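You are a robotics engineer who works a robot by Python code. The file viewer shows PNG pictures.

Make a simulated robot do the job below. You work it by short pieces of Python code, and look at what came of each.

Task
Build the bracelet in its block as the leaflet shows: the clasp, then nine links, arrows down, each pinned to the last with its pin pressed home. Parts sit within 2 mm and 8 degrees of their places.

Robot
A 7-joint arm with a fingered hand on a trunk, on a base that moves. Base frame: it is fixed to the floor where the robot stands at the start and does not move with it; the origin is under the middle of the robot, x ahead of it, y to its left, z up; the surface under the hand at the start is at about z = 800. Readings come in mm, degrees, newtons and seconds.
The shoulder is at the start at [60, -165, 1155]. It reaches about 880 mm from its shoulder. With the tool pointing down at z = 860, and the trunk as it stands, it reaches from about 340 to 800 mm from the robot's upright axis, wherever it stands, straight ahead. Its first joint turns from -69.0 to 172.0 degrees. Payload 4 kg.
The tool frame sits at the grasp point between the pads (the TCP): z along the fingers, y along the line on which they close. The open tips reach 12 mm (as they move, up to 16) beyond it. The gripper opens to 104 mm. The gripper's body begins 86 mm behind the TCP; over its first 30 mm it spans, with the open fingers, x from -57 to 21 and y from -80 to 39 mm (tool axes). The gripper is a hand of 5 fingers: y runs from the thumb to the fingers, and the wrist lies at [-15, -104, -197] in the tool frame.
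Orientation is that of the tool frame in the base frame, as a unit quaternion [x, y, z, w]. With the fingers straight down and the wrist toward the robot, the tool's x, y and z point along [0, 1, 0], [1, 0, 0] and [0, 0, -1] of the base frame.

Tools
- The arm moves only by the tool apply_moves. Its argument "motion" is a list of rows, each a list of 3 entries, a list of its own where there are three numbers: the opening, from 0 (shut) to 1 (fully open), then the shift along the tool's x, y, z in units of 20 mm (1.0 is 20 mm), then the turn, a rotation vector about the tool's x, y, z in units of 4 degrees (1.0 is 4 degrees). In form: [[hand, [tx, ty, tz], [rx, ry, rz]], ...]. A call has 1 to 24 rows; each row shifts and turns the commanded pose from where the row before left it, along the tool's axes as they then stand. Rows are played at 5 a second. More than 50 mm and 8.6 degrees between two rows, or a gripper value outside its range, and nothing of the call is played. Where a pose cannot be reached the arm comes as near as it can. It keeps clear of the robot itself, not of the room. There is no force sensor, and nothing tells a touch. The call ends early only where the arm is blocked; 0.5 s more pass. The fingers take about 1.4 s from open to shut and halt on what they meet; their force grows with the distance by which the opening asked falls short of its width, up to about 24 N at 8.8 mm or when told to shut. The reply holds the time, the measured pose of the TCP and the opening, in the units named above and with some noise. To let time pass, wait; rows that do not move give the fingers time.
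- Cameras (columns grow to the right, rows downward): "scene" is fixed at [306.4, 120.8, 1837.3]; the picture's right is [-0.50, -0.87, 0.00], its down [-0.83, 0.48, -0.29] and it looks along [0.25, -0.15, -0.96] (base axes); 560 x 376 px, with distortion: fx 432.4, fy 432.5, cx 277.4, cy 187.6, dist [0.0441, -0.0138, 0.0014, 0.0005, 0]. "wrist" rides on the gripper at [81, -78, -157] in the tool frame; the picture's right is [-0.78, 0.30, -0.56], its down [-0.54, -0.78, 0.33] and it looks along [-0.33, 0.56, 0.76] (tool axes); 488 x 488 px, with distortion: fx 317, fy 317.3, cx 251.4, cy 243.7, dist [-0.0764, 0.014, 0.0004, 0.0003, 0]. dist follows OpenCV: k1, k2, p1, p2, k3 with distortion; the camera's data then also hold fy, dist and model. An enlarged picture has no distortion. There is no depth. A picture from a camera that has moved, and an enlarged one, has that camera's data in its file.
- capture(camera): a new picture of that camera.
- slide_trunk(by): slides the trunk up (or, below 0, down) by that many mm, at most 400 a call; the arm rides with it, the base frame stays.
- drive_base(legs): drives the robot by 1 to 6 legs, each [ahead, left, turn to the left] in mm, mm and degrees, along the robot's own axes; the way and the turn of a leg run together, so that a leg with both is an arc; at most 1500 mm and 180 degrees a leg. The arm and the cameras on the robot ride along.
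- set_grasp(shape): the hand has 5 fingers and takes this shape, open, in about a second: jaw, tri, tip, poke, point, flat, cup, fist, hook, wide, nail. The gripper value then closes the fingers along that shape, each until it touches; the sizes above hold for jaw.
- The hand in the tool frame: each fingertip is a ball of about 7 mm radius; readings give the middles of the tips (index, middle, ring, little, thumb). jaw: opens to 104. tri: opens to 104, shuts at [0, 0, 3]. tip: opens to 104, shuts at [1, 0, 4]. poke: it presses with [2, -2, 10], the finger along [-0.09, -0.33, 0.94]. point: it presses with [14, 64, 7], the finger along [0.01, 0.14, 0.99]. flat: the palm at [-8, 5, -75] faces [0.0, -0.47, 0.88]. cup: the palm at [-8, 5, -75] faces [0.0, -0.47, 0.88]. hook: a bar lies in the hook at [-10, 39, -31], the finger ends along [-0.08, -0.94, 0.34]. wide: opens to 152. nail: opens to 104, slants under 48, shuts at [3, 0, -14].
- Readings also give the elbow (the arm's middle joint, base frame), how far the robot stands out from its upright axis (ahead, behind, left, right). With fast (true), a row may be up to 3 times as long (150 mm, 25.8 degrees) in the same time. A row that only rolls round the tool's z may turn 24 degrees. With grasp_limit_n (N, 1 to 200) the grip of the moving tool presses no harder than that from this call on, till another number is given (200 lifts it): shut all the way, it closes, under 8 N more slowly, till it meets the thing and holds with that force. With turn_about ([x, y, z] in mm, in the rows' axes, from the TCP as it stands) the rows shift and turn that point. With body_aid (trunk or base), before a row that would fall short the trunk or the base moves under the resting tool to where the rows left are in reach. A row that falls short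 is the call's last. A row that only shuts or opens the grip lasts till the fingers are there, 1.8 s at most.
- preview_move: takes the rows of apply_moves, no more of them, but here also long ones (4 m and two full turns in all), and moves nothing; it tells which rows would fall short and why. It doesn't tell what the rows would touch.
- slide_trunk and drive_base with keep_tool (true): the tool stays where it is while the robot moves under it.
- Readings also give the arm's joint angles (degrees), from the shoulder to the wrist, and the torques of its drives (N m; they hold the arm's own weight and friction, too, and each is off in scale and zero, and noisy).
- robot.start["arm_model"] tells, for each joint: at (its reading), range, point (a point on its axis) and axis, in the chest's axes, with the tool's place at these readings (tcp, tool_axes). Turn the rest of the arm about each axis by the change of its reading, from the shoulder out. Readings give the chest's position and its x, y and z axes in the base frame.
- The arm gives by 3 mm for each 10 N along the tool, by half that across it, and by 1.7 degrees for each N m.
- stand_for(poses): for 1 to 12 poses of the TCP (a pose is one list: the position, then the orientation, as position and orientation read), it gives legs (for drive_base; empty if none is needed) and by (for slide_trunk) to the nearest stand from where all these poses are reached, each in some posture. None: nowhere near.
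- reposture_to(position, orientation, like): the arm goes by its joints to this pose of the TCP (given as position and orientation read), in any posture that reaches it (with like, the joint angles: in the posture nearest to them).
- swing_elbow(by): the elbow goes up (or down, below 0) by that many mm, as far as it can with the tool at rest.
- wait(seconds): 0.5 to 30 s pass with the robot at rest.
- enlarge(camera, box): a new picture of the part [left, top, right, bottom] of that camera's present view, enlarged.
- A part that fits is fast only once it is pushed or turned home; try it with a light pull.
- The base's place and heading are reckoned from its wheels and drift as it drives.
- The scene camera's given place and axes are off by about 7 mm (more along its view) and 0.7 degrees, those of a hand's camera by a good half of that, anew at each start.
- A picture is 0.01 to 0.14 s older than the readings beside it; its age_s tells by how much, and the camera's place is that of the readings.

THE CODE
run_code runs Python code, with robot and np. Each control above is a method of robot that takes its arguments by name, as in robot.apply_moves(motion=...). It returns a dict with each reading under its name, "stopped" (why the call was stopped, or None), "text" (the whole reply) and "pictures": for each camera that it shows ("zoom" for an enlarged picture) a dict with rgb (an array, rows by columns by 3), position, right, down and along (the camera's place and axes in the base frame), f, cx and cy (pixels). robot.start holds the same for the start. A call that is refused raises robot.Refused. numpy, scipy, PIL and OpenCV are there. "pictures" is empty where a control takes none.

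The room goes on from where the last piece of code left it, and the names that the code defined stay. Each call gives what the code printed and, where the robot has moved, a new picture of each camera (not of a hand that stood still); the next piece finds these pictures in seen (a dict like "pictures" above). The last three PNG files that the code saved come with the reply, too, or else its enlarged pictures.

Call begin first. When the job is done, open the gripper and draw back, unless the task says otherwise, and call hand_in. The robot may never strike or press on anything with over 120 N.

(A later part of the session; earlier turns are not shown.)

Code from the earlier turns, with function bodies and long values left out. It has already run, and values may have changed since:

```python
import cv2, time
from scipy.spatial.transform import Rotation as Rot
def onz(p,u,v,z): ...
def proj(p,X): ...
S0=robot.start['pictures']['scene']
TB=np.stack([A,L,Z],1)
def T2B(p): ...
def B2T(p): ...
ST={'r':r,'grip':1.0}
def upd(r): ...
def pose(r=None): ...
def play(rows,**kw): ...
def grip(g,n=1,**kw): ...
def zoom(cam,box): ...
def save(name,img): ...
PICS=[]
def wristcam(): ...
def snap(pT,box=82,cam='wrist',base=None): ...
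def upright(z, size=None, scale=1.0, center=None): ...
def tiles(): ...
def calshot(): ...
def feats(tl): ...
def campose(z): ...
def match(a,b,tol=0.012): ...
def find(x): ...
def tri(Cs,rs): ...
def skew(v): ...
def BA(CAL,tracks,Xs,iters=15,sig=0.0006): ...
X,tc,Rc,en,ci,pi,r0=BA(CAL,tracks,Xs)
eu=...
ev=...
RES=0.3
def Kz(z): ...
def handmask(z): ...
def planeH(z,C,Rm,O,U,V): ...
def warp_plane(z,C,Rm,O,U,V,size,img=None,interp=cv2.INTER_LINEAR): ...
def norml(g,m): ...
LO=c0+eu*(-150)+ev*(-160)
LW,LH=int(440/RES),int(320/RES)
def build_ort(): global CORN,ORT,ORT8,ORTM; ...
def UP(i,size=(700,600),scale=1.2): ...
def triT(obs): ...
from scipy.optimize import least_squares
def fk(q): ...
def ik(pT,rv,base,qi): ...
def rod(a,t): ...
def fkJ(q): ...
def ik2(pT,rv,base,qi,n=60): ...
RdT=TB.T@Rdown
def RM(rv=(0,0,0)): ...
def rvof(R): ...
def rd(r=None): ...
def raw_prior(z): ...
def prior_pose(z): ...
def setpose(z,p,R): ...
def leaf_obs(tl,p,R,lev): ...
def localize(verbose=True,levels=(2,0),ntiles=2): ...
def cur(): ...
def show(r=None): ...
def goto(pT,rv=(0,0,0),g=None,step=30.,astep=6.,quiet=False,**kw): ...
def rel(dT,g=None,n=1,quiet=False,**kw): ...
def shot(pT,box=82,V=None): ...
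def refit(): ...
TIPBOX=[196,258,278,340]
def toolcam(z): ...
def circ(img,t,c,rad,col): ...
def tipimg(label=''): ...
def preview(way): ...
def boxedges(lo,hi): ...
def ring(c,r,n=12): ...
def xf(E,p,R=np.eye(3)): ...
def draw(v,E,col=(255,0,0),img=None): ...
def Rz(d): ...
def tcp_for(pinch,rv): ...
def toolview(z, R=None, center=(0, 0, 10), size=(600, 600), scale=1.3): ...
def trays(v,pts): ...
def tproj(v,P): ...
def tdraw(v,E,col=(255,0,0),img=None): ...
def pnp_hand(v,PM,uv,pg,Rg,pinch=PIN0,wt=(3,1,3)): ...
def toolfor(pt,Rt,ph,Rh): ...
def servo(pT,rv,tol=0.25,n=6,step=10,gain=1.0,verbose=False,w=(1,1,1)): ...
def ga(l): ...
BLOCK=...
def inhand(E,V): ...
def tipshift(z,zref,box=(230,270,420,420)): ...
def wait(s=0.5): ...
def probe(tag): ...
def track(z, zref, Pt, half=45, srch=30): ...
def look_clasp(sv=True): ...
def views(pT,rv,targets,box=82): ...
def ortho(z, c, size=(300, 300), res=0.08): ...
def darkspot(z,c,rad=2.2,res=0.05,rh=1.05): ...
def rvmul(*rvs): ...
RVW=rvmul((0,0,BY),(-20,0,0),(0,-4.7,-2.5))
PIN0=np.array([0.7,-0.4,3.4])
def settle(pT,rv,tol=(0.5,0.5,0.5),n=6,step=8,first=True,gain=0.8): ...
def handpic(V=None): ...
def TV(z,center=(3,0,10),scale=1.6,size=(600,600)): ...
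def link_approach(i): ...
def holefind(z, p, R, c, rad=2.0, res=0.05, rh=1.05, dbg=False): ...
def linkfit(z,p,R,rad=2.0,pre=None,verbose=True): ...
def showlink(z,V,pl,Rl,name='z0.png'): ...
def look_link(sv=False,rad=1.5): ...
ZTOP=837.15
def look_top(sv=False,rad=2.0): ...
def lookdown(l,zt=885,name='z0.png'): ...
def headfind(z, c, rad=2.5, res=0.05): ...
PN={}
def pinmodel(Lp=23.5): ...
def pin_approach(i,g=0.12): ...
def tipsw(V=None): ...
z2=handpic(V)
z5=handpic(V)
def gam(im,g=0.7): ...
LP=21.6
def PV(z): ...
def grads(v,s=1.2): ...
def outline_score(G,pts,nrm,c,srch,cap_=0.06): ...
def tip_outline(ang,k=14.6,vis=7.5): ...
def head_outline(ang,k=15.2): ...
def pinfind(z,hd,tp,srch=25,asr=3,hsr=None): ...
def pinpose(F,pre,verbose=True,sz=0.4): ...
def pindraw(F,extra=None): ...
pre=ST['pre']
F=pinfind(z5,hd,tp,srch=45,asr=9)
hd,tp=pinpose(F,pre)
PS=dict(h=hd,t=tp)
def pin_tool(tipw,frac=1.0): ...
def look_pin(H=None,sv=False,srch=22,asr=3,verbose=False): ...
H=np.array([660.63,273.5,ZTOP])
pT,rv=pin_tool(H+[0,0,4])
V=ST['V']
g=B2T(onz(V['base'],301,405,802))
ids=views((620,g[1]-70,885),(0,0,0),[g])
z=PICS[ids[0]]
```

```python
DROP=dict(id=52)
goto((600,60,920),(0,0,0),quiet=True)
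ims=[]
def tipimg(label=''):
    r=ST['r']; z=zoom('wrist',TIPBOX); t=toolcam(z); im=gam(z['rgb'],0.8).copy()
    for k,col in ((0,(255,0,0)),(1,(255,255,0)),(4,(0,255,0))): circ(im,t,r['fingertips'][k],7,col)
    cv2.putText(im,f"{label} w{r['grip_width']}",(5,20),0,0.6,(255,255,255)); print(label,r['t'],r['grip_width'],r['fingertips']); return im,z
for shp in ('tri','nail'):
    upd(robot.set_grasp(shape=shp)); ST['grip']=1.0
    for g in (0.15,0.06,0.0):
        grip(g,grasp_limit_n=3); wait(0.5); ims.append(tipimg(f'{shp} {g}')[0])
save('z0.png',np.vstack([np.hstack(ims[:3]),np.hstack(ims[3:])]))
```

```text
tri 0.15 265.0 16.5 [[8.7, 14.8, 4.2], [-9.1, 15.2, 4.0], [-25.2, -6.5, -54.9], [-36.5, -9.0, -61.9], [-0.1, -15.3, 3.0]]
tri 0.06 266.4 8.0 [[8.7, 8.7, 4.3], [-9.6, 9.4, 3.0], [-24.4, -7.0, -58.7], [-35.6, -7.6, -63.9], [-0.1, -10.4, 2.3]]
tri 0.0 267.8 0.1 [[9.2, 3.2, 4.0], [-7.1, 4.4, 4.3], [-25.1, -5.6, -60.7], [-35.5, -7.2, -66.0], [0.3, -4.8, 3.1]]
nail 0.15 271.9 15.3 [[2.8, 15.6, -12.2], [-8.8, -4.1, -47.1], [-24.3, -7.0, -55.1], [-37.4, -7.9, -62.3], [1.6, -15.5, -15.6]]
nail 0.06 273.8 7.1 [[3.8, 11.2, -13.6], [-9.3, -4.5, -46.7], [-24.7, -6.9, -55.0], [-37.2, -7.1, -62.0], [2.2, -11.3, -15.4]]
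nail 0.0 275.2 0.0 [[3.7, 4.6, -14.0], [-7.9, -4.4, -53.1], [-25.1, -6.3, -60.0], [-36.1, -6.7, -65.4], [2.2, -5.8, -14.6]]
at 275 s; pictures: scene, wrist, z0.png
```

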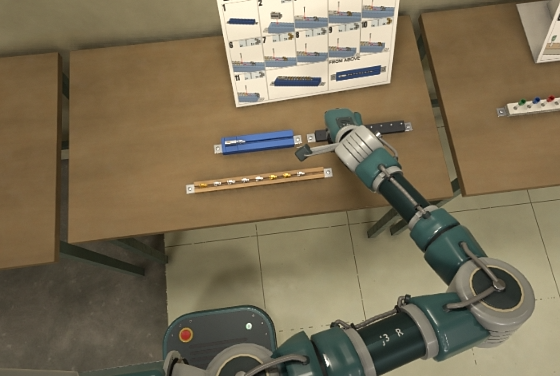

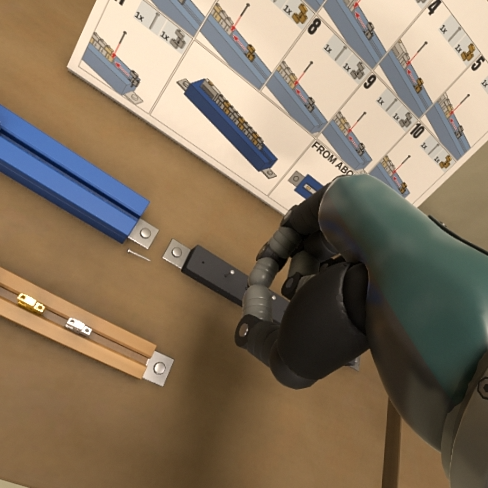

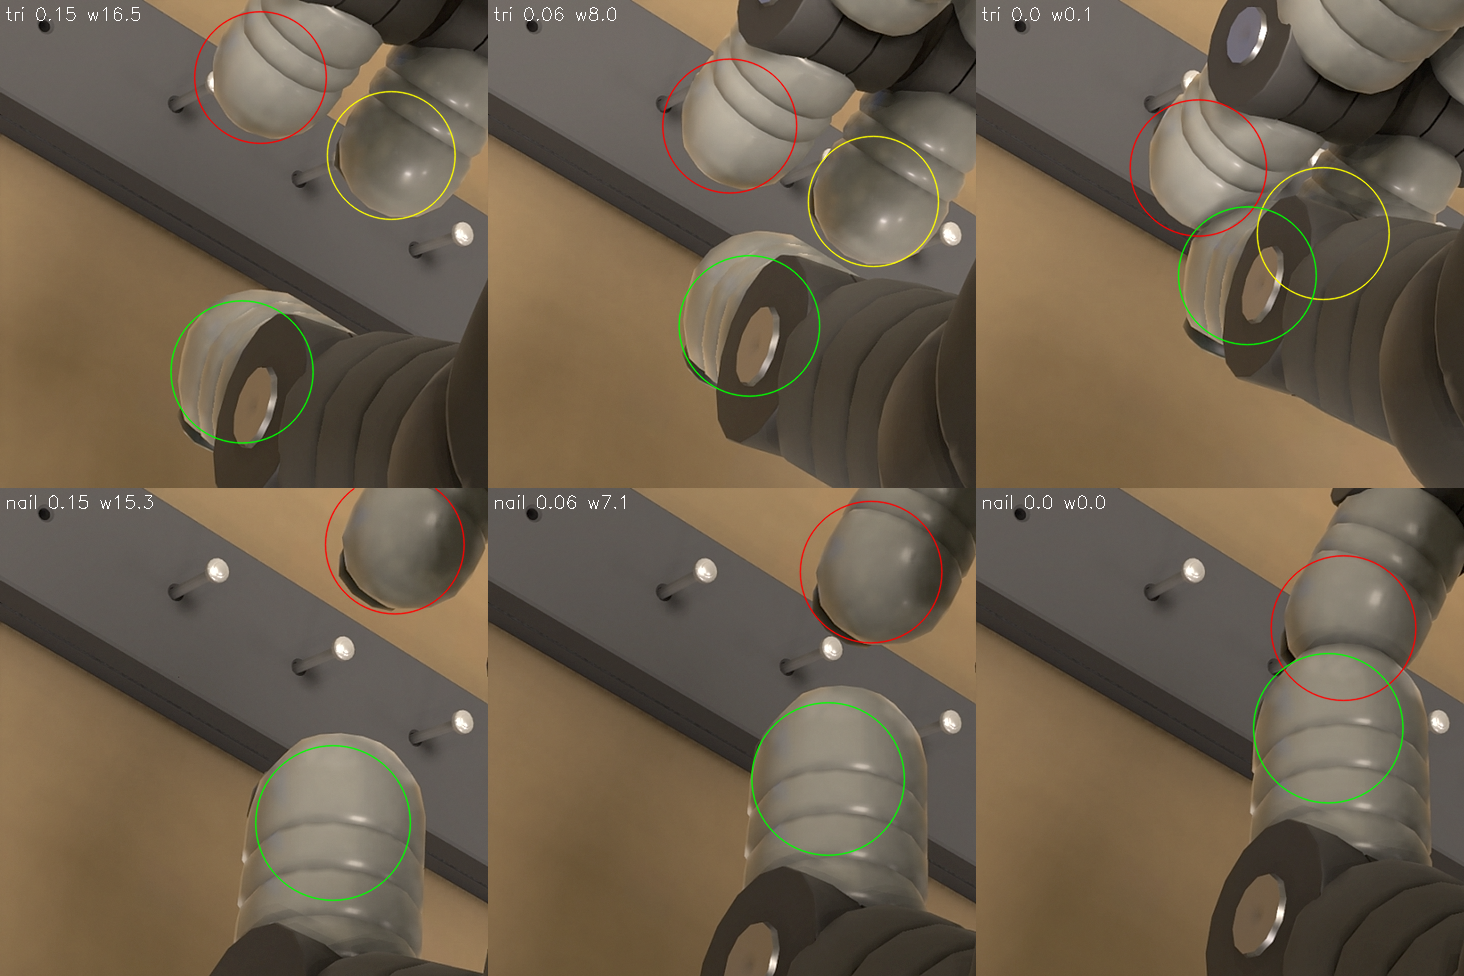

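```python
upd(robot.set_grasp(shape='tip')); ST['grip']=1.0; grip(0.12,grasp_limit_n=3)
PINP=np.array([0.7,1.4,3.4])
def strip(zs,labels,name='z0.png',per=6,R=None):
    ims=[]
    for z,lb in zip(zs,labels):
        im=gam(toolview(z,R=RM(RVW) if R is None else R,center=(3.5,1,8),size=(250,330),scale=1.3)['rgb'],0.75).copy(); cv2.putText(im,lb,(3,322),0,0.45,(255,255,0),1,cv2.LINE_AA); ims.append(im)
    while len(ims)%per: ims.append(ims[0]*0)
    save(name,np.vstack([np.hstack(ims[i:i+per]) for i in range(0,len(ims),per)]))
def hz(): return zoom('wrist',TIPBOX)
def pin_pose_for(i,dl=0,dz=-3.2,da=0,rv=None):
    rv=RVW if rv is None else rv
    return PN[i]+[da,dl,dz]-RM(rv)@PINP
def trial(i,dl,dz,F,rv=None,nw=3,da=0,dt=1.5):
    rv=RVW if rv is None else rv
    V=settle(pin_pose_for(i,dl,dz,da,rv),rv,tol=(0.4,0.25,0.4),n=10)
    zs=[hz()]; lb=[f'dl{dl} dz{dz} F{F}']
    def add(s): zs.append(hz()); lb.append(f"{s} t{ST['r']['t']} w{ST['r']['grip_width']}"); print('  ',lb[-1],ST['r']['fingertips'][0],ST['r']['fingertips'][4])
    grip(0.0,grasp_limit_n=F); wait(0.5); add('shut')
    rel((0,0,3.5),n=2,quiet=True); wait(0.5); add('up')
    for k in range(nw): wait(dt); add('wait')
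    rel((0,0,-3.2),n=2,quiet=True); grip(0.12)
    return zs,lb
tg=pin_pose_for(1); goto(tg+[0,0,40],RVW,quiet=True); goto(tg+[0,0,14],RVW,step=12,quiet=True); wait(0.5); localize()
zs,lb=trial(1,0,-3.2,3); strip(zs,lb)
```

```text
LOC [660.27  35.4  845.3 ] rv [-19.85  -5.34  -1.18] n 202 sd [0.04 0.03 0.05] vs prior [-0.08  0.73 -1.08] res 0.04
settle 7 err [-0.09 -0.08  0.08] drv [ 0.12 -0.02 -0.31] n 204 t 290.0 w 13.1
   shut t291.6 w0.0 [0.7, 5.4, 4.9] [0.3, -7.4, 3.4]
   up t292.9 w0.0 [1.5, 4.4, 4.3] [0.3, -7.4, 3.4]
   wait t294.4 w0.0 [1.5, 4.4, 4.3] [0.3, -7.4, 3.4]
   wait t295.9 w0.0 [1.5, 4.4, 4.3] [0.3, -7.4, 3.4]
   wait t297.4 w0.0 [1.5, 4.4, 4.3] [0.3, -7.4, 3.4]
at 300 s; pictures: scene, wrist, z0.png
```

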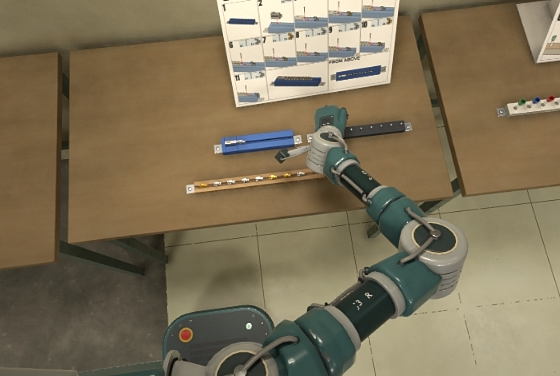

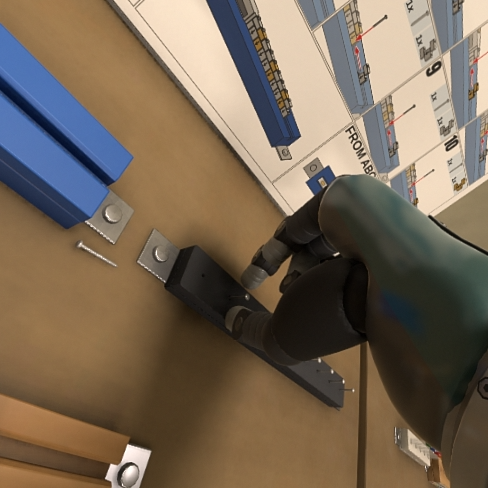

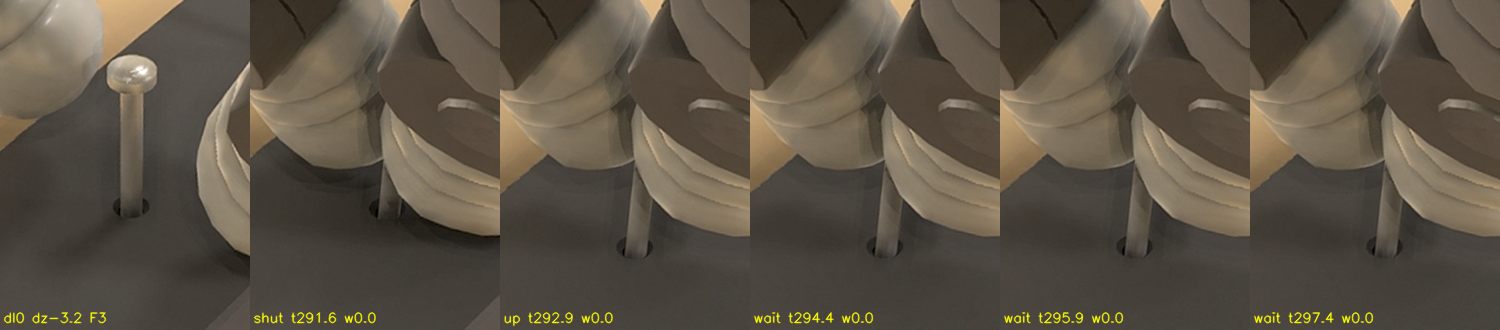

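```python
ims=[gam(TV(z,size=(480,560),center=(3,1,7),scale=2.2)['rgb'],0.7).copy() for z in (z2,z5,zs[1],zs[-1])]
v=TV(z5,size=(480,560),center=(3,1,7),scale=2.2)
for im in ims:
    for P,c in ((PIN0,(255,0,0)),(PINP,(0,255,0))):
        u=tproj(v,P)[0]; cv2.drawMarker(im,(int(u[0]),int(u[1])),c,0,10,1)
save('z0.png',np.vstack([np.hstack(ims[:2]),np.hstack(ims[2:])]))
```

```text
at 300 s; pictures: z0.png
```

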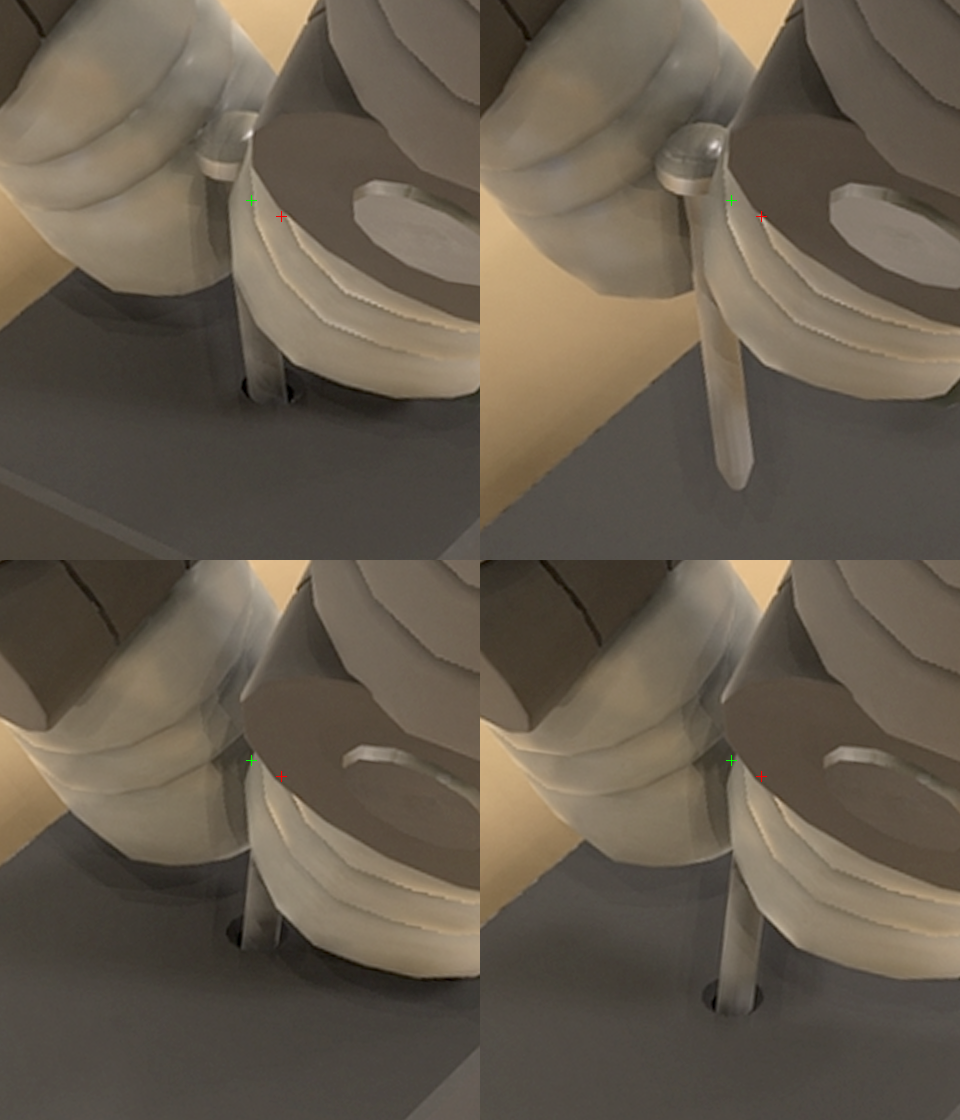

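```python
def strip(zs,labels,name='z0.png',per=6,R=None):
    ims=[]
    for z,lb in zip(zs,labels):
        v=toolview(z,R=RM(RVW) if R is None else R,center=(3.2,1,7.5),size=(250,330),scale=1.3)
        im=gam(v['rgb'],0.7).copy(); cv2.putText(im,lb,(3,322),0,0.45,(255,255,0),1,cv2.LINE_AA)
        u=tproj(v,PINP)[0]; cv2.drawMarker(im,(int(u[0]),int(u[1])),(0,255,0),0,8,1); ims.append(im)
    while len(ims)%per: ims.append(ims[0]*0)
    save(name,np.vstack([np.hstack(ims[i:i+per]) for i in range(0,len(ims),per)]))
PINP=np.array([0.7,0.7,3.4])
def trial(i,dl,dz,F,rv=None,nw=3,da=0):
    rv=RVW if rv is None else rv
    V=settle(pin_pose_for(i,dl,dz,da,rv),rv,tol=(0.4,0.25,0.4),n=10)
    zs=[hz()]; lb=[f'dl{dl} dz{dz} F{F}']
    def add(s): zs.append(hz()); lb.append(f"{s} t{ST['r']['t']} w{ST['r']['grip_width']}"); print('  ',lb[-1],ST['r']['fingertips'][0],ST['r']['fingertips'][4])
    grip(0.0,grasp_limit_n=F); wait(0.5); add('shut')
    rel((0,0,3.5),n=2,quiet=True); wait(0.5); add('up')
    for k in range(nw):
        d=(cur()[1].T@np.array([0,0,-2.])/20).tolist(); m=[-x for x in d]
        play([[0.0,d,[0,0,0]],[0.0,m,[0,0,0]]]*4); wait(1.0); add('shake')
    rel((0,0,-3.2),n=2,quiet=True); grip(0.12)
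    return zs,lb
ZS=[];LB=[]
for a in [(0,-3.2,1.5),(0,-3.2,3),(0,0,2)]:
    zs,lb=trial(1,*a); ZS+=zs; LB+=lb
strip(ZS,LB)
```

```text
settle 7 err [ 0.11 -0.25  0.14] drv [-0.3   0.    0.22] n 206 t 307.2 w 13.0
   shut t309.4 w1.9 [1.4, 7.0, 3.9] [-0.6, -6.7, 2.1]
   up t310.5 w2.5 [1.4, 7.6, 4.6] [-0.8, -8.0, 2.3]
   shake t313.4 w2.5 [1.4, 7.6, 4.6] [-0.8, -8.0, 2.3]
   shake t316.4 w1.8 [1.4, 7.6, 4.6] [-1.5, -8.5, 2.2]
   shake t319.4 w1.8 [1.4, 7.6, 4.6] [-1.1, -6.7, 3.3]
settle 6 err [ 0.04 -0.03 -0.28] drv [ 0.23  0.11 -0.3 ] n 202 t 328.9 w 12.3
   shut t331.1 w0.0 [2.5, 4.9, 4.9] [-0.2, -7.1, 4.0]
   up t332.5 w0.0 [1.4, 2.9, 3.4] [-3.1, -3.7, 1.5]
   shake t335.6 w0.0 [1.2, 4.7, 3.3] [-2.9, -3.5, 2.3]
   shake t338.4 w0.0 [1.2, 4.7, 3.3] [-2.9, -3.5, 2.3]
   shake t341.4 w0.0 [1.2, 4.7, 3.3] [-3.1, -2.7, 1.5]
settle 9 err [ 0.55 -0.43  0.14] drv [-0.13  0.18  0.24] n 206 t 353.8 w 11.8
   shut t356.0 w1.1 [1.4, 7.9, 4.2] [0.0, -6.6, 2.3]
   up t358.0 w1.4 [2.7, 7.2, 2.7] [-0.1, -5.2, 2.1]
   shake t361.0 w1.4 [2.0, 6.7, 3.3] [-0.1, -5.2, 2.1]
   shake t363.9 w1.4 [2.3, 6.9, 3.9] [-0.1, -5.2, 2.1]
   shake t367.0 w1.1 [2.3, 6.9, 3.9] [-0.1, -5.2, 2.1]
at 369 s; pictures: scene, wrist, z0.png
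```

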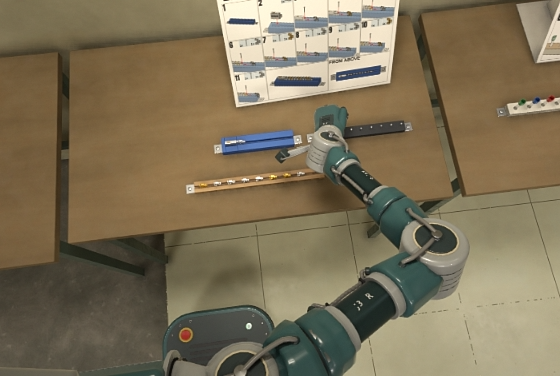

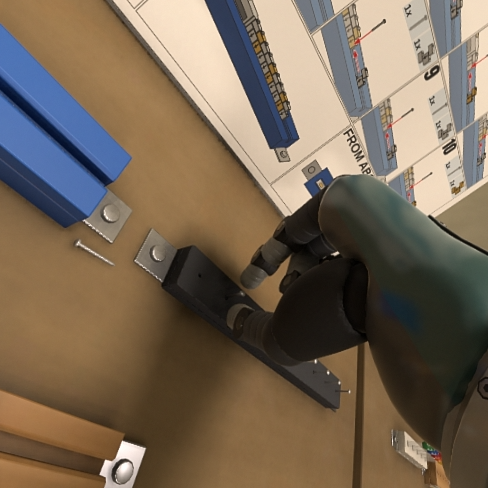

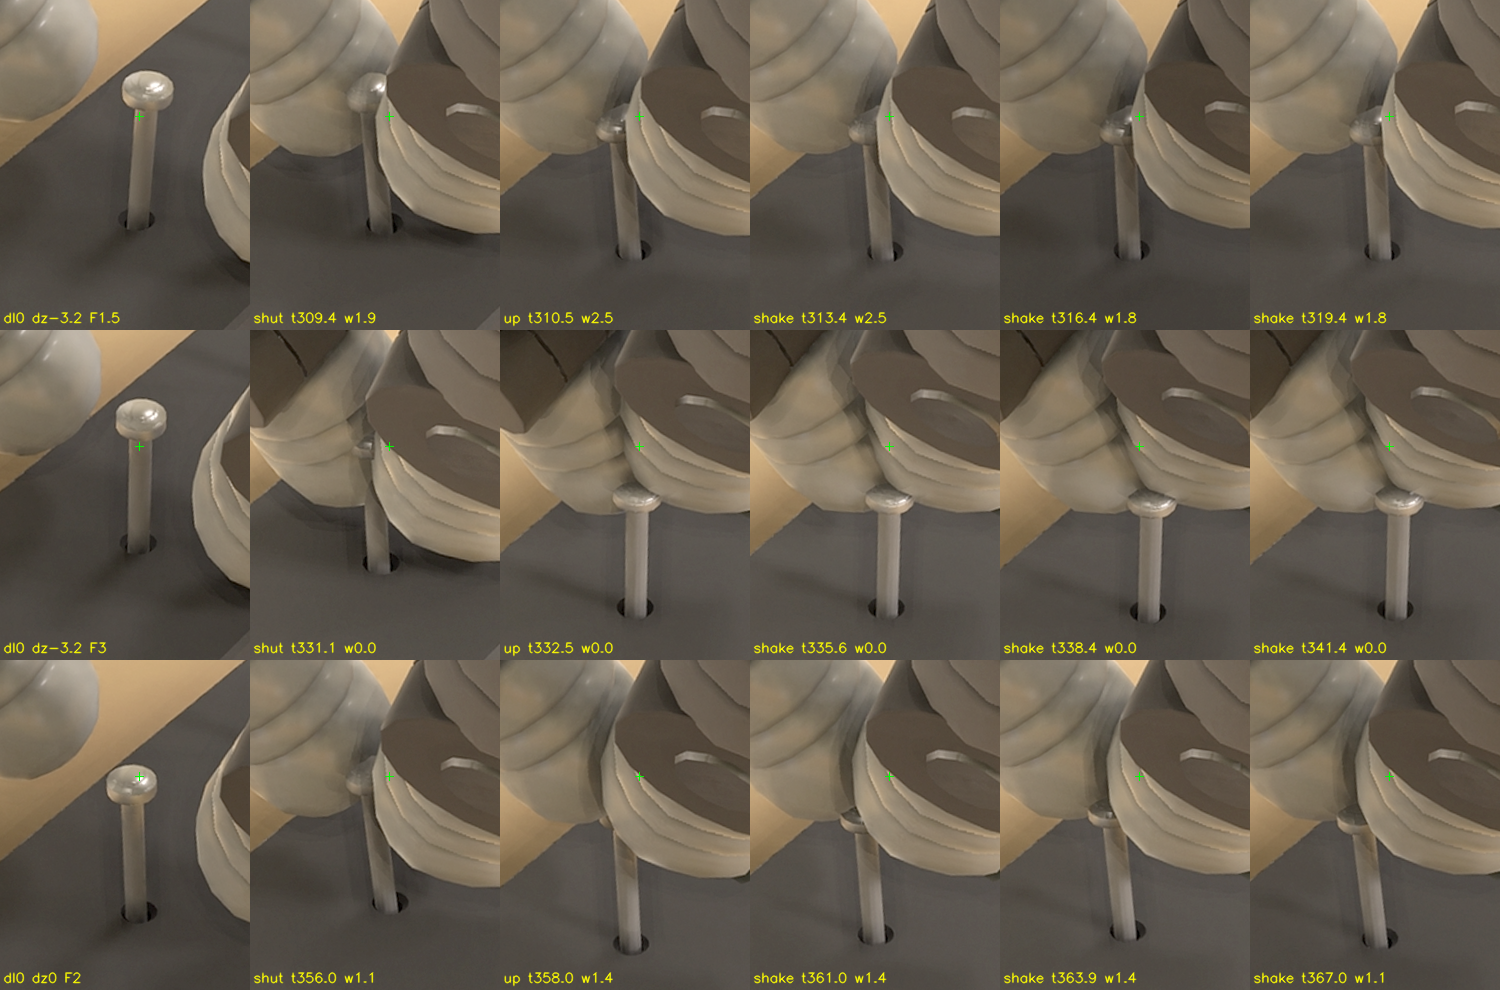

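```python
rel((0,0,60),n=3,quiet=True)
SC=B2T(S0['position']); Pt=np.array([520,200,1080.])
xd=(SC-Pt)/np.linalg.norm(SC-Pt); zd=np.array([0,1.,0]); zd-=xd*(zd@xd); zd/=np.linalg.norm(zd); Rs=np.stack([xd,np.cross(zd,xd),zd],1)
rvs=rvof(Rs); print(rvs)
preview([((560,150,1000),(0,0,0)),(Pt,rvs)])
```

```text
[ 86.78 -16.41  15.8 ]
every row is in reach
fingertips at the last pose, as now bent (base frame): [[569.0, -19.0, 1086.0], [538.0, -61.0, 1073.0], [536.0, -71.0, 1057.0], [536.0, -78.0, 1046.0], [545.0, -10.0, 1075.0]]
at 371 s; pictures: scene, wrist
```

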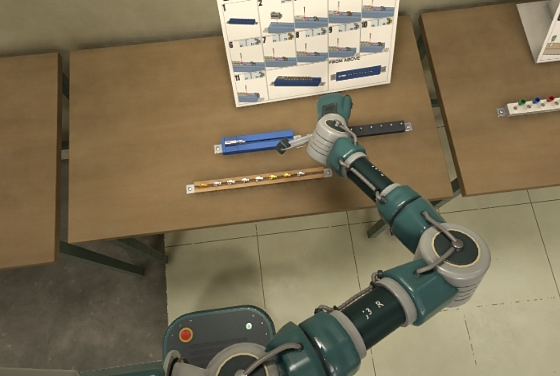

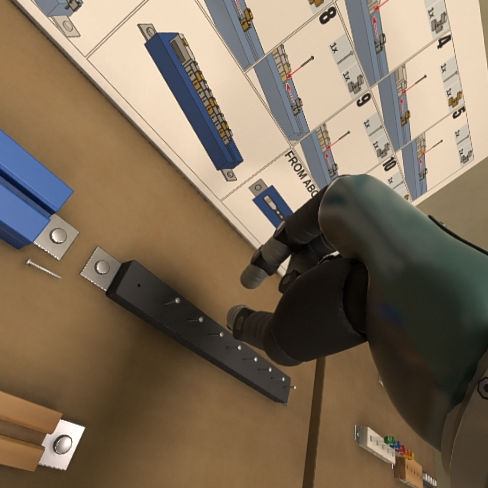

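```python
goto((560,150,1000),(0,0,0),quiet=True); goto(Pt,rvs); print(ST['r']['joint angles']); wait(0.5)
def sideview(label):
    p,R=rd(); c=p+R@np.array([2,0,-12]); u,v=proj(S0,T2B(c))[0]
    z=zoom('scene',[u-47,v-31,u+47,v+32]); U=R@np.array([0,0.12,0]); Vv=R@np.array([0,0,0.12]); O=c-U*240-Vv*200
    C,Rm=campose(z); im=gam(warp_plane(z,C,Rm,O,U,Vv,(480,400),interp=cv2.INTER_CUBIC),0.65).copy()
    r=ST['r']; cv2.putText(im,f"{label} w{r['grip_width']}",(5,20),0,0.6,(255,255,0)); print(label,r['grip_width'],r['fingertips'][0],r['fingertips'][4])
    return im
ims=[]
for shp in ('tip','nail'):
    upd(robot.set_grasp(shape=shp)); ST['grip']=1.0
    for g,F in ((0.08,3),(0.0,1.5),(0.0,5)):
        grip(g,grasp_limit_n=F); wait(1.0); ims.append(sideview(f'{shp} {g} {F}N'))
save('z0.png',np.vstack([np.hstack(ims[:3]),np.hstack(ims[3:])]))
```

```text
t 378.1 T [ 519.57  198.64 1080.55] rv [ 86.93 -16.39  15.95] w 12.9 tips [1.2, 13.3, 3.9] [0.2, -13.8, 3.4] stop None 
[-7.3, 30.5, 24.1, 98.9, 128.1, -68.5, -8.3]
tip 0.08 3N 11.0 [0.7, 6.5, 3.1] [-0.3, -9.5, 1.7]
tip 0.0 1.5N 0.0 [1.7, 3.9, 3.8] [0.6, -7.7, 3.3]
tip 0.0 5N 0.0 [1.9, 4.0, 3.7] [0.2, -6.0, 3.4]
nail 0.08 3N 8.2 [2.6, 12.0, -12.8] [1.7, -12.0, -15.0]
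nail 0.0 1.5N 0.0 [3.6, 4.0, -12.9] [2.0, -8.0, -13.9]
nail 0.0 5N 0.0 [4.9, 4.1, -14.0] [2.6, -6.7, -15.0]
at 395 s; pictures: scene, wrist, z0.png
```

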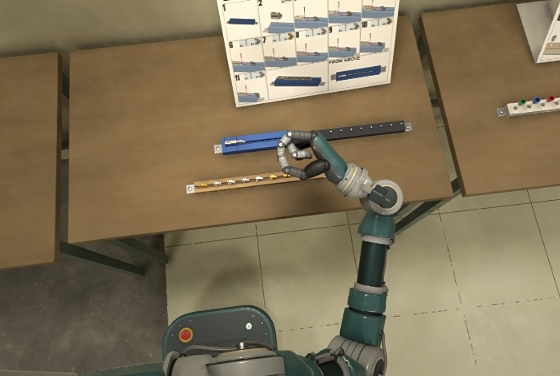

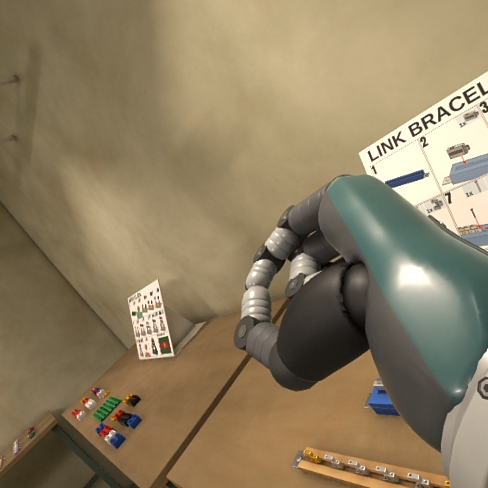

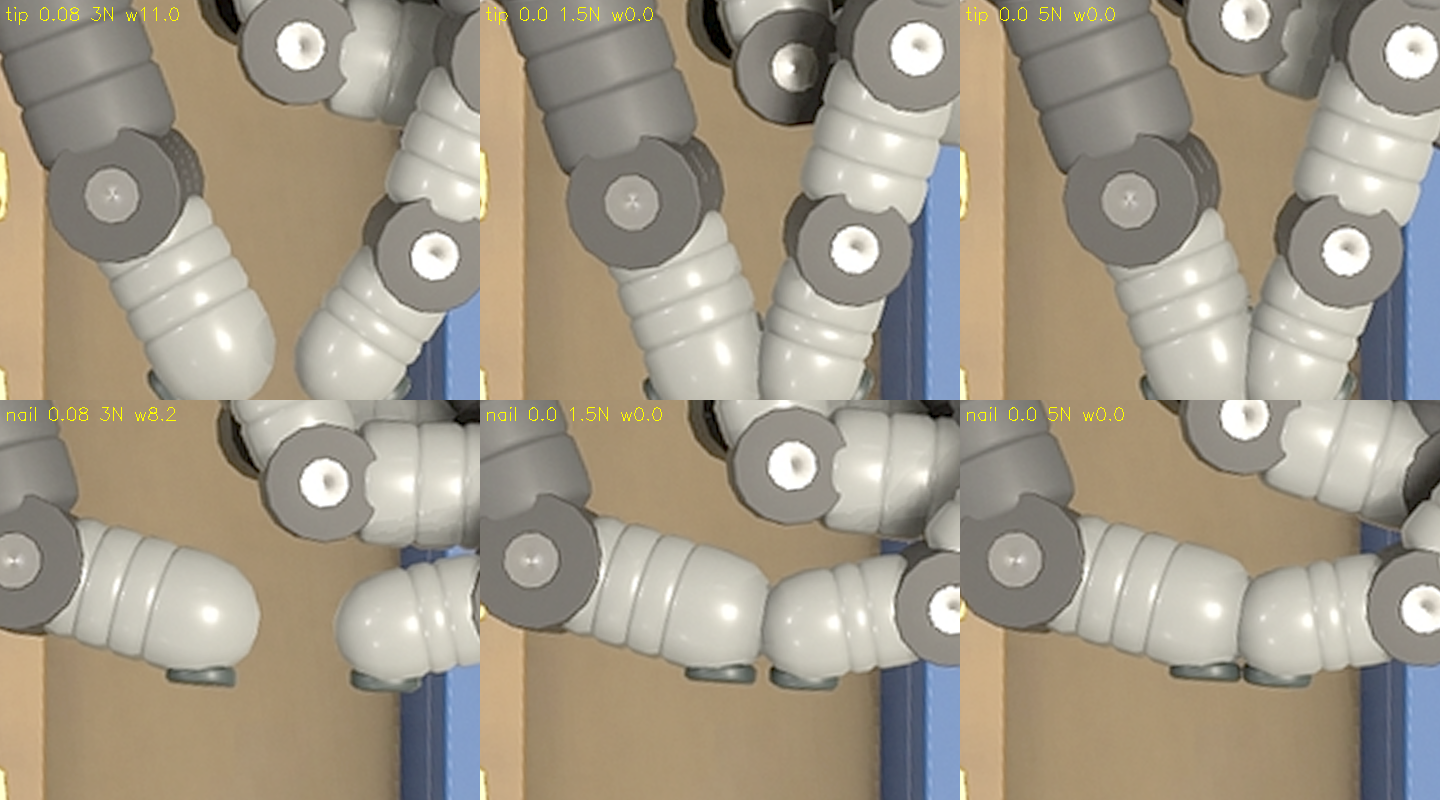

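```python
grip(0.12)
goto((560,150,1000),(0,0,0),quiet=True); goto((640,50,900),(0,0,0)); print(ST['r']['joint angles'])
NP=np.array([2.7,-0.7,-8.7]); RVN=np.array([0,0,-1.5])
def nail_pose(i,dl=0,dz=-0.8,da=0,rv=RVN): return np.array([PN[i][0]+da,PN[i][1]+dl,828.0+dz])-RM(rv)@NP
def NV(z,size=(420,460),scale=1.3,center=(3,0,-4)): return toolview(z,R=RdT,center=center,size=size,scale=scale)
TIPBOX=[200,246,282,328]
tg=nail_pose(1); goto(tg+[0,0,16],RVN,step=15,quiet=True); wait(0.5); V=localize()
V=settle(tg,RVN,tol=(0.5,0.3,0.4),n=8)
z=handpic(V); v=NV(z,size=(600,600),scale=1.6); im=tdraw(v,inhand(xf(pinmodel(13.4),PN[1]),V),img=gam(v['rgb']).copy())
f=ST['r']['fingertips']; print(f[0],f[4])
for k,rad in ((0,6.6),(4,7.6)):
    u=tproj(v,f[k])[0]; cv2.circle(im,(int(u[0]),int(u[1])),int(rad*v['f']/np.linalg.norm(np.array(f[k])-tc)),(0,255,0),1,cv2.LINE_AA)
save('z0.png',im)
```

```text
t 400.8 T [641.21  49.01 898.32] rv [-0.04 -0.03  0.4 ] w 13.3 tips [4.0, 14.3, -13.3] [2.2, -15.5, -14.3] stop None 
[17.8, 57.4, -18.7, 90.2, 51.5, -55.5, 12.2]
LOC [662.17  34.95 834.49] rv [ 0.07  0.03 -1.64] n 163 sd [0.03 0.03 0.07] vs prior [-0.18  1.7  -0.07] res 0.05
settle 7 err [-0.12  0.35  0.6 ] drv [ 0.09  0.02 -0.15] n 137 t 410.7 w 13.3
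[4.0, 14.3, -13.3] [2.2, -15.5, -14.3]
at 411 s; pictures: scene, wrist, z0.png
```

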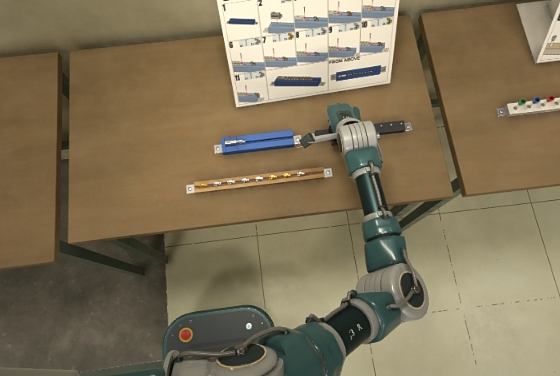

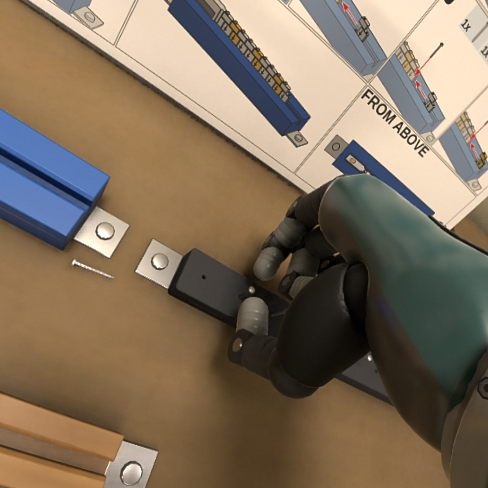

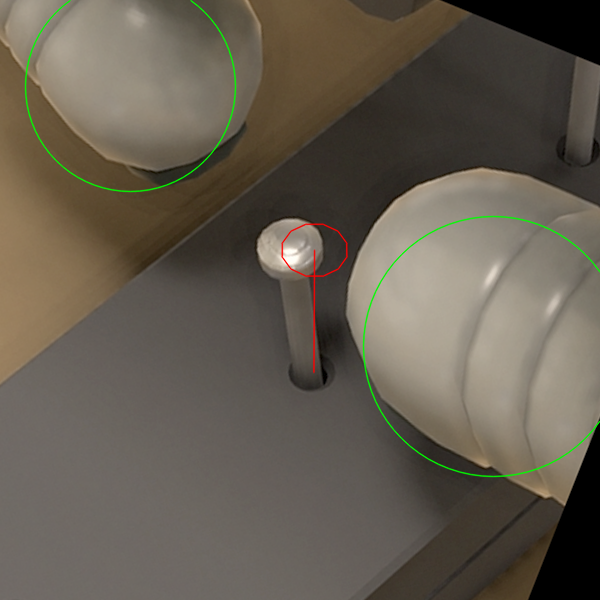

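```python
rel((0,0,60),n=3,quiet=True); goto((560,150,1000),(0,0,0),quiet=True)
Pt=np.array([500,230,1060.]); xd=(SC-Pt)/np.linalg.norm(SC-Pt); zd=np.array([0,1.,0]); zd-=xd*(zd@xd); zd/=np.linalg.norm(zd); rvs=rvof(np.stack([xd,np.cross(zd,xd),zd],1))
goto(Pt,rvs); wait(1.0)
stl=[zoom('scene',b) for b in ([215,0,320,70],[300,0,405,70],[222,45,327,115],[300,35,405,105])]
Cs,Rsn=campose(stl[0]); Cs0,Rs0=Cs.copy(),Rsn.copy()
for lev in (4,4,3,1,0):
    P3=[];ob=[]
    for z in stl:
        g=warp_plane(z,Cs,Rsn,LO,eu*RES,ev*RES,(LW,LH),cv2.cvtColor(z['rgb'],cv2.COLOR_RGB2GRAY),cv2.INTER_CUBIC)
        m=warp_plane(z,Cs,Rsn,LO,eu*RES,ev*RES,(LW,LH),np.full(z['rgb'].shape[:2],255,np.uint8))>250
        g8=np.clip(norml(g,m)*128+140,0,255).astype(np.uint8); me=cv2.erode(m.astype(np.uint8),np.ones((41,41)))
        cs=CORN[me[CORN[:,1].astype(int),CORN[:,0].astype(int)]>0]
        q,st,er=cv2.calcOpticalFlowPyrLK(cv2.GaussianBlur(ORT8,(0,0),1.2),g8,cs[:,None,:],None,winSize=(35,35),maxLevel=lev)
        ok=(st[:,0]>0)&(er[:,0]<14); q=q[ok,0]; cs=cs[ok]
        Q=LO+np.outer(q[:,0]*RES,eu)+np.outer(q[:,1]*RES,ev); x=(Q-Cs)@Rsn; ob.append(x[:,:2]/x[:,2:]); P3.append(LO+np.outer(cs[:,0]*RES,eu)+np.outer(cs[:,1]*RES,ev))
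    ob=np.concatenate(ob);P3=np.concatenate(P3)
    def f(v):
        x=(P3-Cs0-v[:3])@(Rot.from_rotvec(v[3:]).as_matrix()@Rs0); return np.r_[((x[:,:2]/x[:,2:]-ob)/0.0001).ravel(),v[:3]/10]
    s=least_squares(f,np.r_[Cs-Cs0,Rot.from_matrix(Rsn@Rs0.T).as_rotvec()],loss='cauchy',f_scale=1+lev,x_scale=[1,1,1,.001,.001,.001])
    Cs=Cs0+s.x[:3]; Rsn=Rot.from_rotvec(s.x[3:]).as_matrix()@Rs0; print(len(ob),s.x[:3],np.degrees(s.x[3:]),np.median(np.abs(s.fun)))
def sshot(c,half=47):
    x=(np.array(c)-Cs)@Rsn; d=Rs0@x+Cs0; u,v=proj(S0,T2B(d))[0]
    z=zoom('scene',[u-half,v-half*0.67,u+half,v+half*0.67]); z['C']=Cs; z['Rc']=Rsn; z['position']=TB@Cs; z['right'],z['down'],z['along']=(TB@Rsn).T; return z
z=sshot(PN[3]); z2_=sshot(H)
save('z0.png',np.hstack([draw(z,sum([ring(PN[i]+[0,0,0.3],2.05) for i in range(2,9)],[])),draw(z2_,BLOCK+ring(H,1.2))]))
V=localize()
```

```text
t 417.3 T [ 499.12  231.99 1059.21] rv [ 89.19 -14.79  14.64] w 13.3 tips [4.0, 14.3, -13.3] [2.2, -15.5, -14.3] stop None 
590 [-2.58 -7.3  17.25] [0.23 0.76 0.12] 0.2965386848818863
577 [-2.45 -7.29 17.36] [0.23 0.77 0.12] 0.2971186849667906
585 [-2.52 -7.24 17.25] [0.23 0.76 0.12] 0.29563590519074423
587 [-2.55 -7.16 17.22] [0.23 0.76 0.12] 0.2921939330421605
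579 [-2.51 -7.17 17.22] [0.23 0.76 0.12] 0.2969511490141796
LOC [ 499.35  233.36 1060.55] rv [ 89.06 -14.68  14.56] n 105 sd [0.1  0.26 0.3 ] vs prior [-0.71  0.92  0.53] res 0.07
at 418 s; pictures: scene, wrist, z0.png
```

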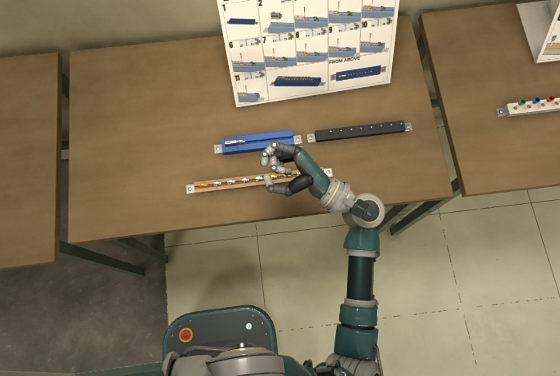

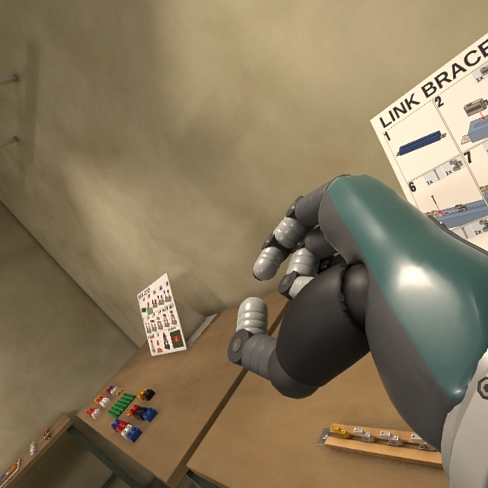

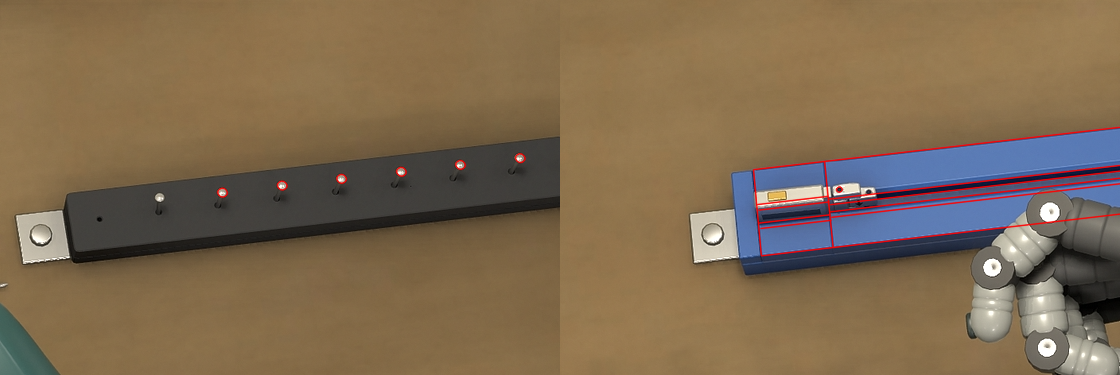

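```python
def grid(im,x0,y0,res,step=2,flipx=False):
    h,w=im.shape[:2]; ov=im.copy()
    for val in range(-40,41,step):
        u=int(round((val-x0)/res)); v=int(round((val-y0)/res)); c=(255,0,0) if val%10==0 else (0,120,255)
        if 0<=u<w: cv2.line(ov,(u,0),(u,h),c,1); 
        if 0<=v<h: cv2.line(ov,(0,v),(w,v),c,1)
    im=cv2.addWeighted(im,0.7,ov,0.3,0)
    for val in range(-40,41,4):
        u=int(round((val-x0)/res)); v=int(round((val-y0)/res))
        if 10<=u<w: cv2.putText(im,str(val),(u-8,h-4),0,0.4,(255,255,0),1,cv2.LINE_AA)
        if 10<=v<h-14: cv2.putText(im,str(val),(1,v+4),0,0.4,(255,255,0),1,cv2.LINE_AA)
    return im
def both(zc=-14.,xc=3.):
    V=localize(verbose=False); p,R=V['p'],V['R']; res=0.08
    z=sshot(p+R@np.array([xc,0,zc])); O=p+R@np.array([xc,-20,zc-10])
    a=grid(gam(warp_plane(z,Cs,Rsn,O,R@np.array([0,res,0]),R@np.array([0,0,res]),(500,290),interp=cv2.INTER_CUBIC),0.8),-20,zc-10,res)
    w=hz(); b=grid(gam(warp_plane(w,tc,Rc,np.array([xc-13,-20,zc]),np.array([0,res,0]),np.array([res,0,0]),(500,350),interp=cv2.INTER_CUBIC),0.8),-20,xc-13,res)
    print(ST['r']['grip_width'],ST['r']['fingertips'][0],ST['r']['fingertips'][4],V['p'])
    return np.vstack([a,b])
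ims=[both()]
grip(0.0,grasp_limit_n=2); wait(1); ims.append(both())
grip(0.0,grasp_limit_n=5); wait(1); ims.append(both())
grip(0.12)
save('z0.png',np.hstack(ims))
```

```text
13.3 [4.0, 14.3, -13.3] [2.2, -15.5, -14.3] [ 499.35  233.36 1060.55]
0.0 [4.9, 3.0, -14.0] [1.7, -7.9, -15.2] [ 499.35  233.36 1060.54]
0.0 [4.4, 3.2, -14.3] [1.7, -7.9, -15.2] [ 499.34  233.34 1060.53]
at 423 s; pictures: scene, wrist, z0.png
```

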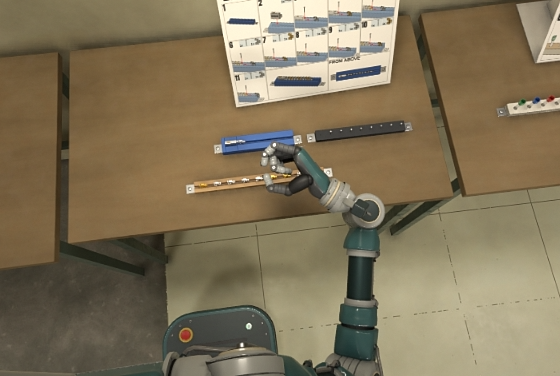

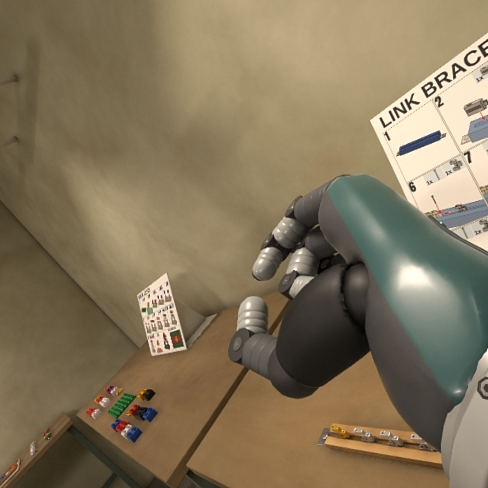

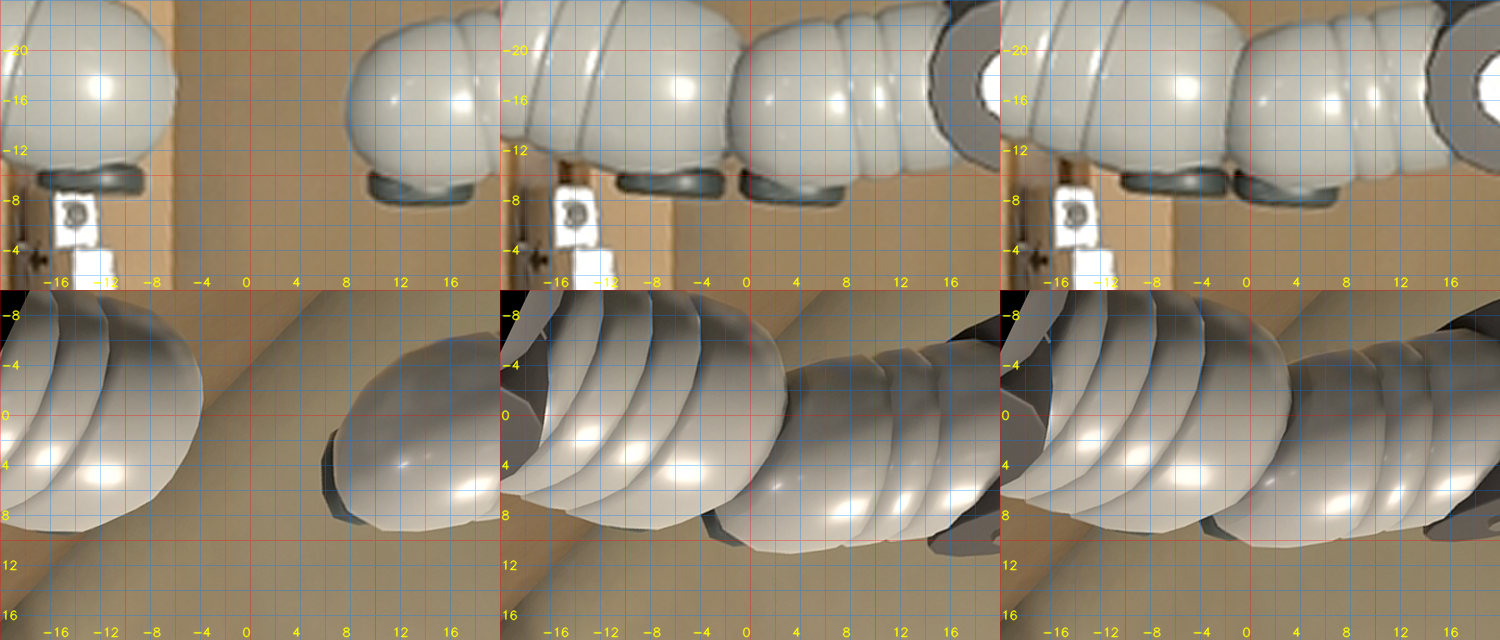

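```python
NP=np.array([2.3,-1.2,-10.6])
_t=np.linspace(0,2*np.pi,36,endpoint=False)
def rev(prof): return np.concatenate([np.c_[r_*np.cos(_t),r_*np.sin(_t),np.full(36,z_)] for r_,z_ in prof])
HEADP=rev([(2.04,0),(2.04,0.95),(1.6,1.4),(0.9,1.7),(0.1,1.78)])
SHAFTP=rev([(0.9,0),(0.9,-19.4),(0.42,-21.0)])
def hull_outline(v,P3,ds=5):
    uv=tproj(v,P3); hl=cv2.convexHull(uv.astype(np.float32))[:,0,:].astype(float); hl=np.vstack([hl,hl[:1]])
    s=np.r_[0,np.cumsum(np.linalg.norm(np.diff(hl,axis=0),axis=1))]; ss=np.arange(0,s[-1],ds)
    at=lambda q: np.c_[np.interp(q%s[-1],s,hl[:,0]),np.interp(q%s[-1],s,hl[:,1])]
    tg_=at(ss+2)-at(ss-2); tg_/=np.linalg.norm(tg_,axis=1)[:,None]
    return at(ss),np.c_[tg_[:,1],-tg_[:,0]]
def find_head(z,V,c,srch=40):
    # c: guess of the head's underside centre (map); height taken as known
    ct=V['R'].T@(np.array(c)-V['p']); v=toolview(z,R=V['R'],center=ct,size=(260,260),scale=1.6)
    pts,nr=hull_outline(v,HEADP@V['R']+ct); s=outline_score(grads(v),pts,nr,(0,0),srch,0.08); j=np.unravel_index(s.argmax(),s.shape); du=np.array([j[1]-srch,j[0]-srch])
    d=V['R']@trays(v,[tproj(v,ct)[0]+du])[0]; hw=V['C']+d*(c[2]-V['C'][2])/d[2]
    return hw,float(s.max())
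def creep(pT,tol,n=10,first_gain=1.0):
    # small corrections without winding up the aim
    for i in range(n):
        V=localize(verbose=False); e=np.array(pT)-V['p']
        if (np.abs(e)<tol).all() or i==n-1: break
        gain=first_gain if (i==0 or np.abs(e).max()>1.5) else 0.5
        rel(e*gain,quiet=True); wait(0.5)
    print('creep',i,'err',-e,'n',V['n'],'t',ST['r']['t'],'w',ST['r']['grip_width']); return V
goto((560,150,1000),(0,0,0),quiet=True); goto((640,50,900),(0,0,0),quiet=True)
HU=828.0
def nail_over(i,dz=-0.7,rv=RVN,g=0.12):
    c=np.array([PN[i][0],PN[i][1],HU]); tg=c+[0,0,dz]-RM(rv)@NP
    goto(tg+[0,0,14],rv,g=g,step=20,quiet=True); wait(0.5); V=localize(verbose=False)
    goto(tg,rv,step=7,quiet=True); wait(0.5); V=localize(verbose=False)
    hw,q=find_head(handpic(V),V,c); print('head off',hw-c,'q %.2f'%q)
    aim=c+(hw-c)*[0.6,0.8,0]
    V=creep(aim+[0,0,dz]-RM(rv)@NP,(0.5,0.3,0.45))
    z=handpic(V); ST['pre']=dict(z=z,V=V,hw=hw,c=c); return z
z=nail_over(1)
def nstrip(zs,labels,per=4,name='z0.png',R=None):
    ims=[]
    for z,lb in zip(zs,labels):
        v=toolview(z,R=RdT if R is None else R,center=(3,-1,-3),size=(330,380),scale=1.3)
        im=gam(v['rgb'],0.75).copy(); cv2.putText(im,lb,(3,372),0,0.45,(255,255,0),1,cv2.LINE_AA)
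        u=tproj(v,NP)[0]; cv2.drawMarker(im,(int(u[0]),int(u[1])),(0,255,0),0,8,1); ims.append(im)
    while len(ims)%per and len(ims)>per: ims.append(ims[0]*0)
    save(name,np.vstack([np.hstack(ims[i:i+per]) for i in range(0,len(ims),per)]))
zs=[z];lb=['open']
def add(s): zs.append(hz()); lb.append(f"{s} t{ST['r']['t']} w{ST['r']['grip_width']}"); print('  ',lb[-1],ST['r']['fingertips'][0],ST['r']['fingertips'][4])
grip(0.0,grasp_limit_n=3); wait(0.5); add('shut'); V=localize()
rel((0,0,3),n=2,quiet=True); wait(0.5); add('up3')
rel((0,0,2.5),n=2,quiet=True); wait(0.5); add('up5.5'); V=localize()
nstrip(zs,lb)
```

```text
head off [1.09 0.96 0.  ] q 0.98
creep 9 err [ 0.15  0.51 -0.51] n 131 t 440.8 w 12.3
   shut t442.6 w0.2 [4.3, 3.9, -13.5] [2.8, -8.9, -15.3]
LOC [663.47  35.54 816.94] rv [-0.12 -0.07 -1.51] n 132 sd [0.05 0.03 0.08] vs prior [-0.46  1.4   0.39] res 0.05
   up3 t443.9 w0.2 [4.3, 3.9, -13.5] [1.8, -8.7, -16.0]
   up5.5 t445.0 w0.2 [4.3, 3.9, -13.5] [1.8, -8.7, -16.0]
LOC [663.8   34.81 822.56] rv [-0.13 -0.04 -1.52] n 138 sd [0.05 0.03 0.08] vs prior [ 0.27  0.14 -0.15] res 0.05
at 445 s; pictures: scene, wrist, z0.png
```

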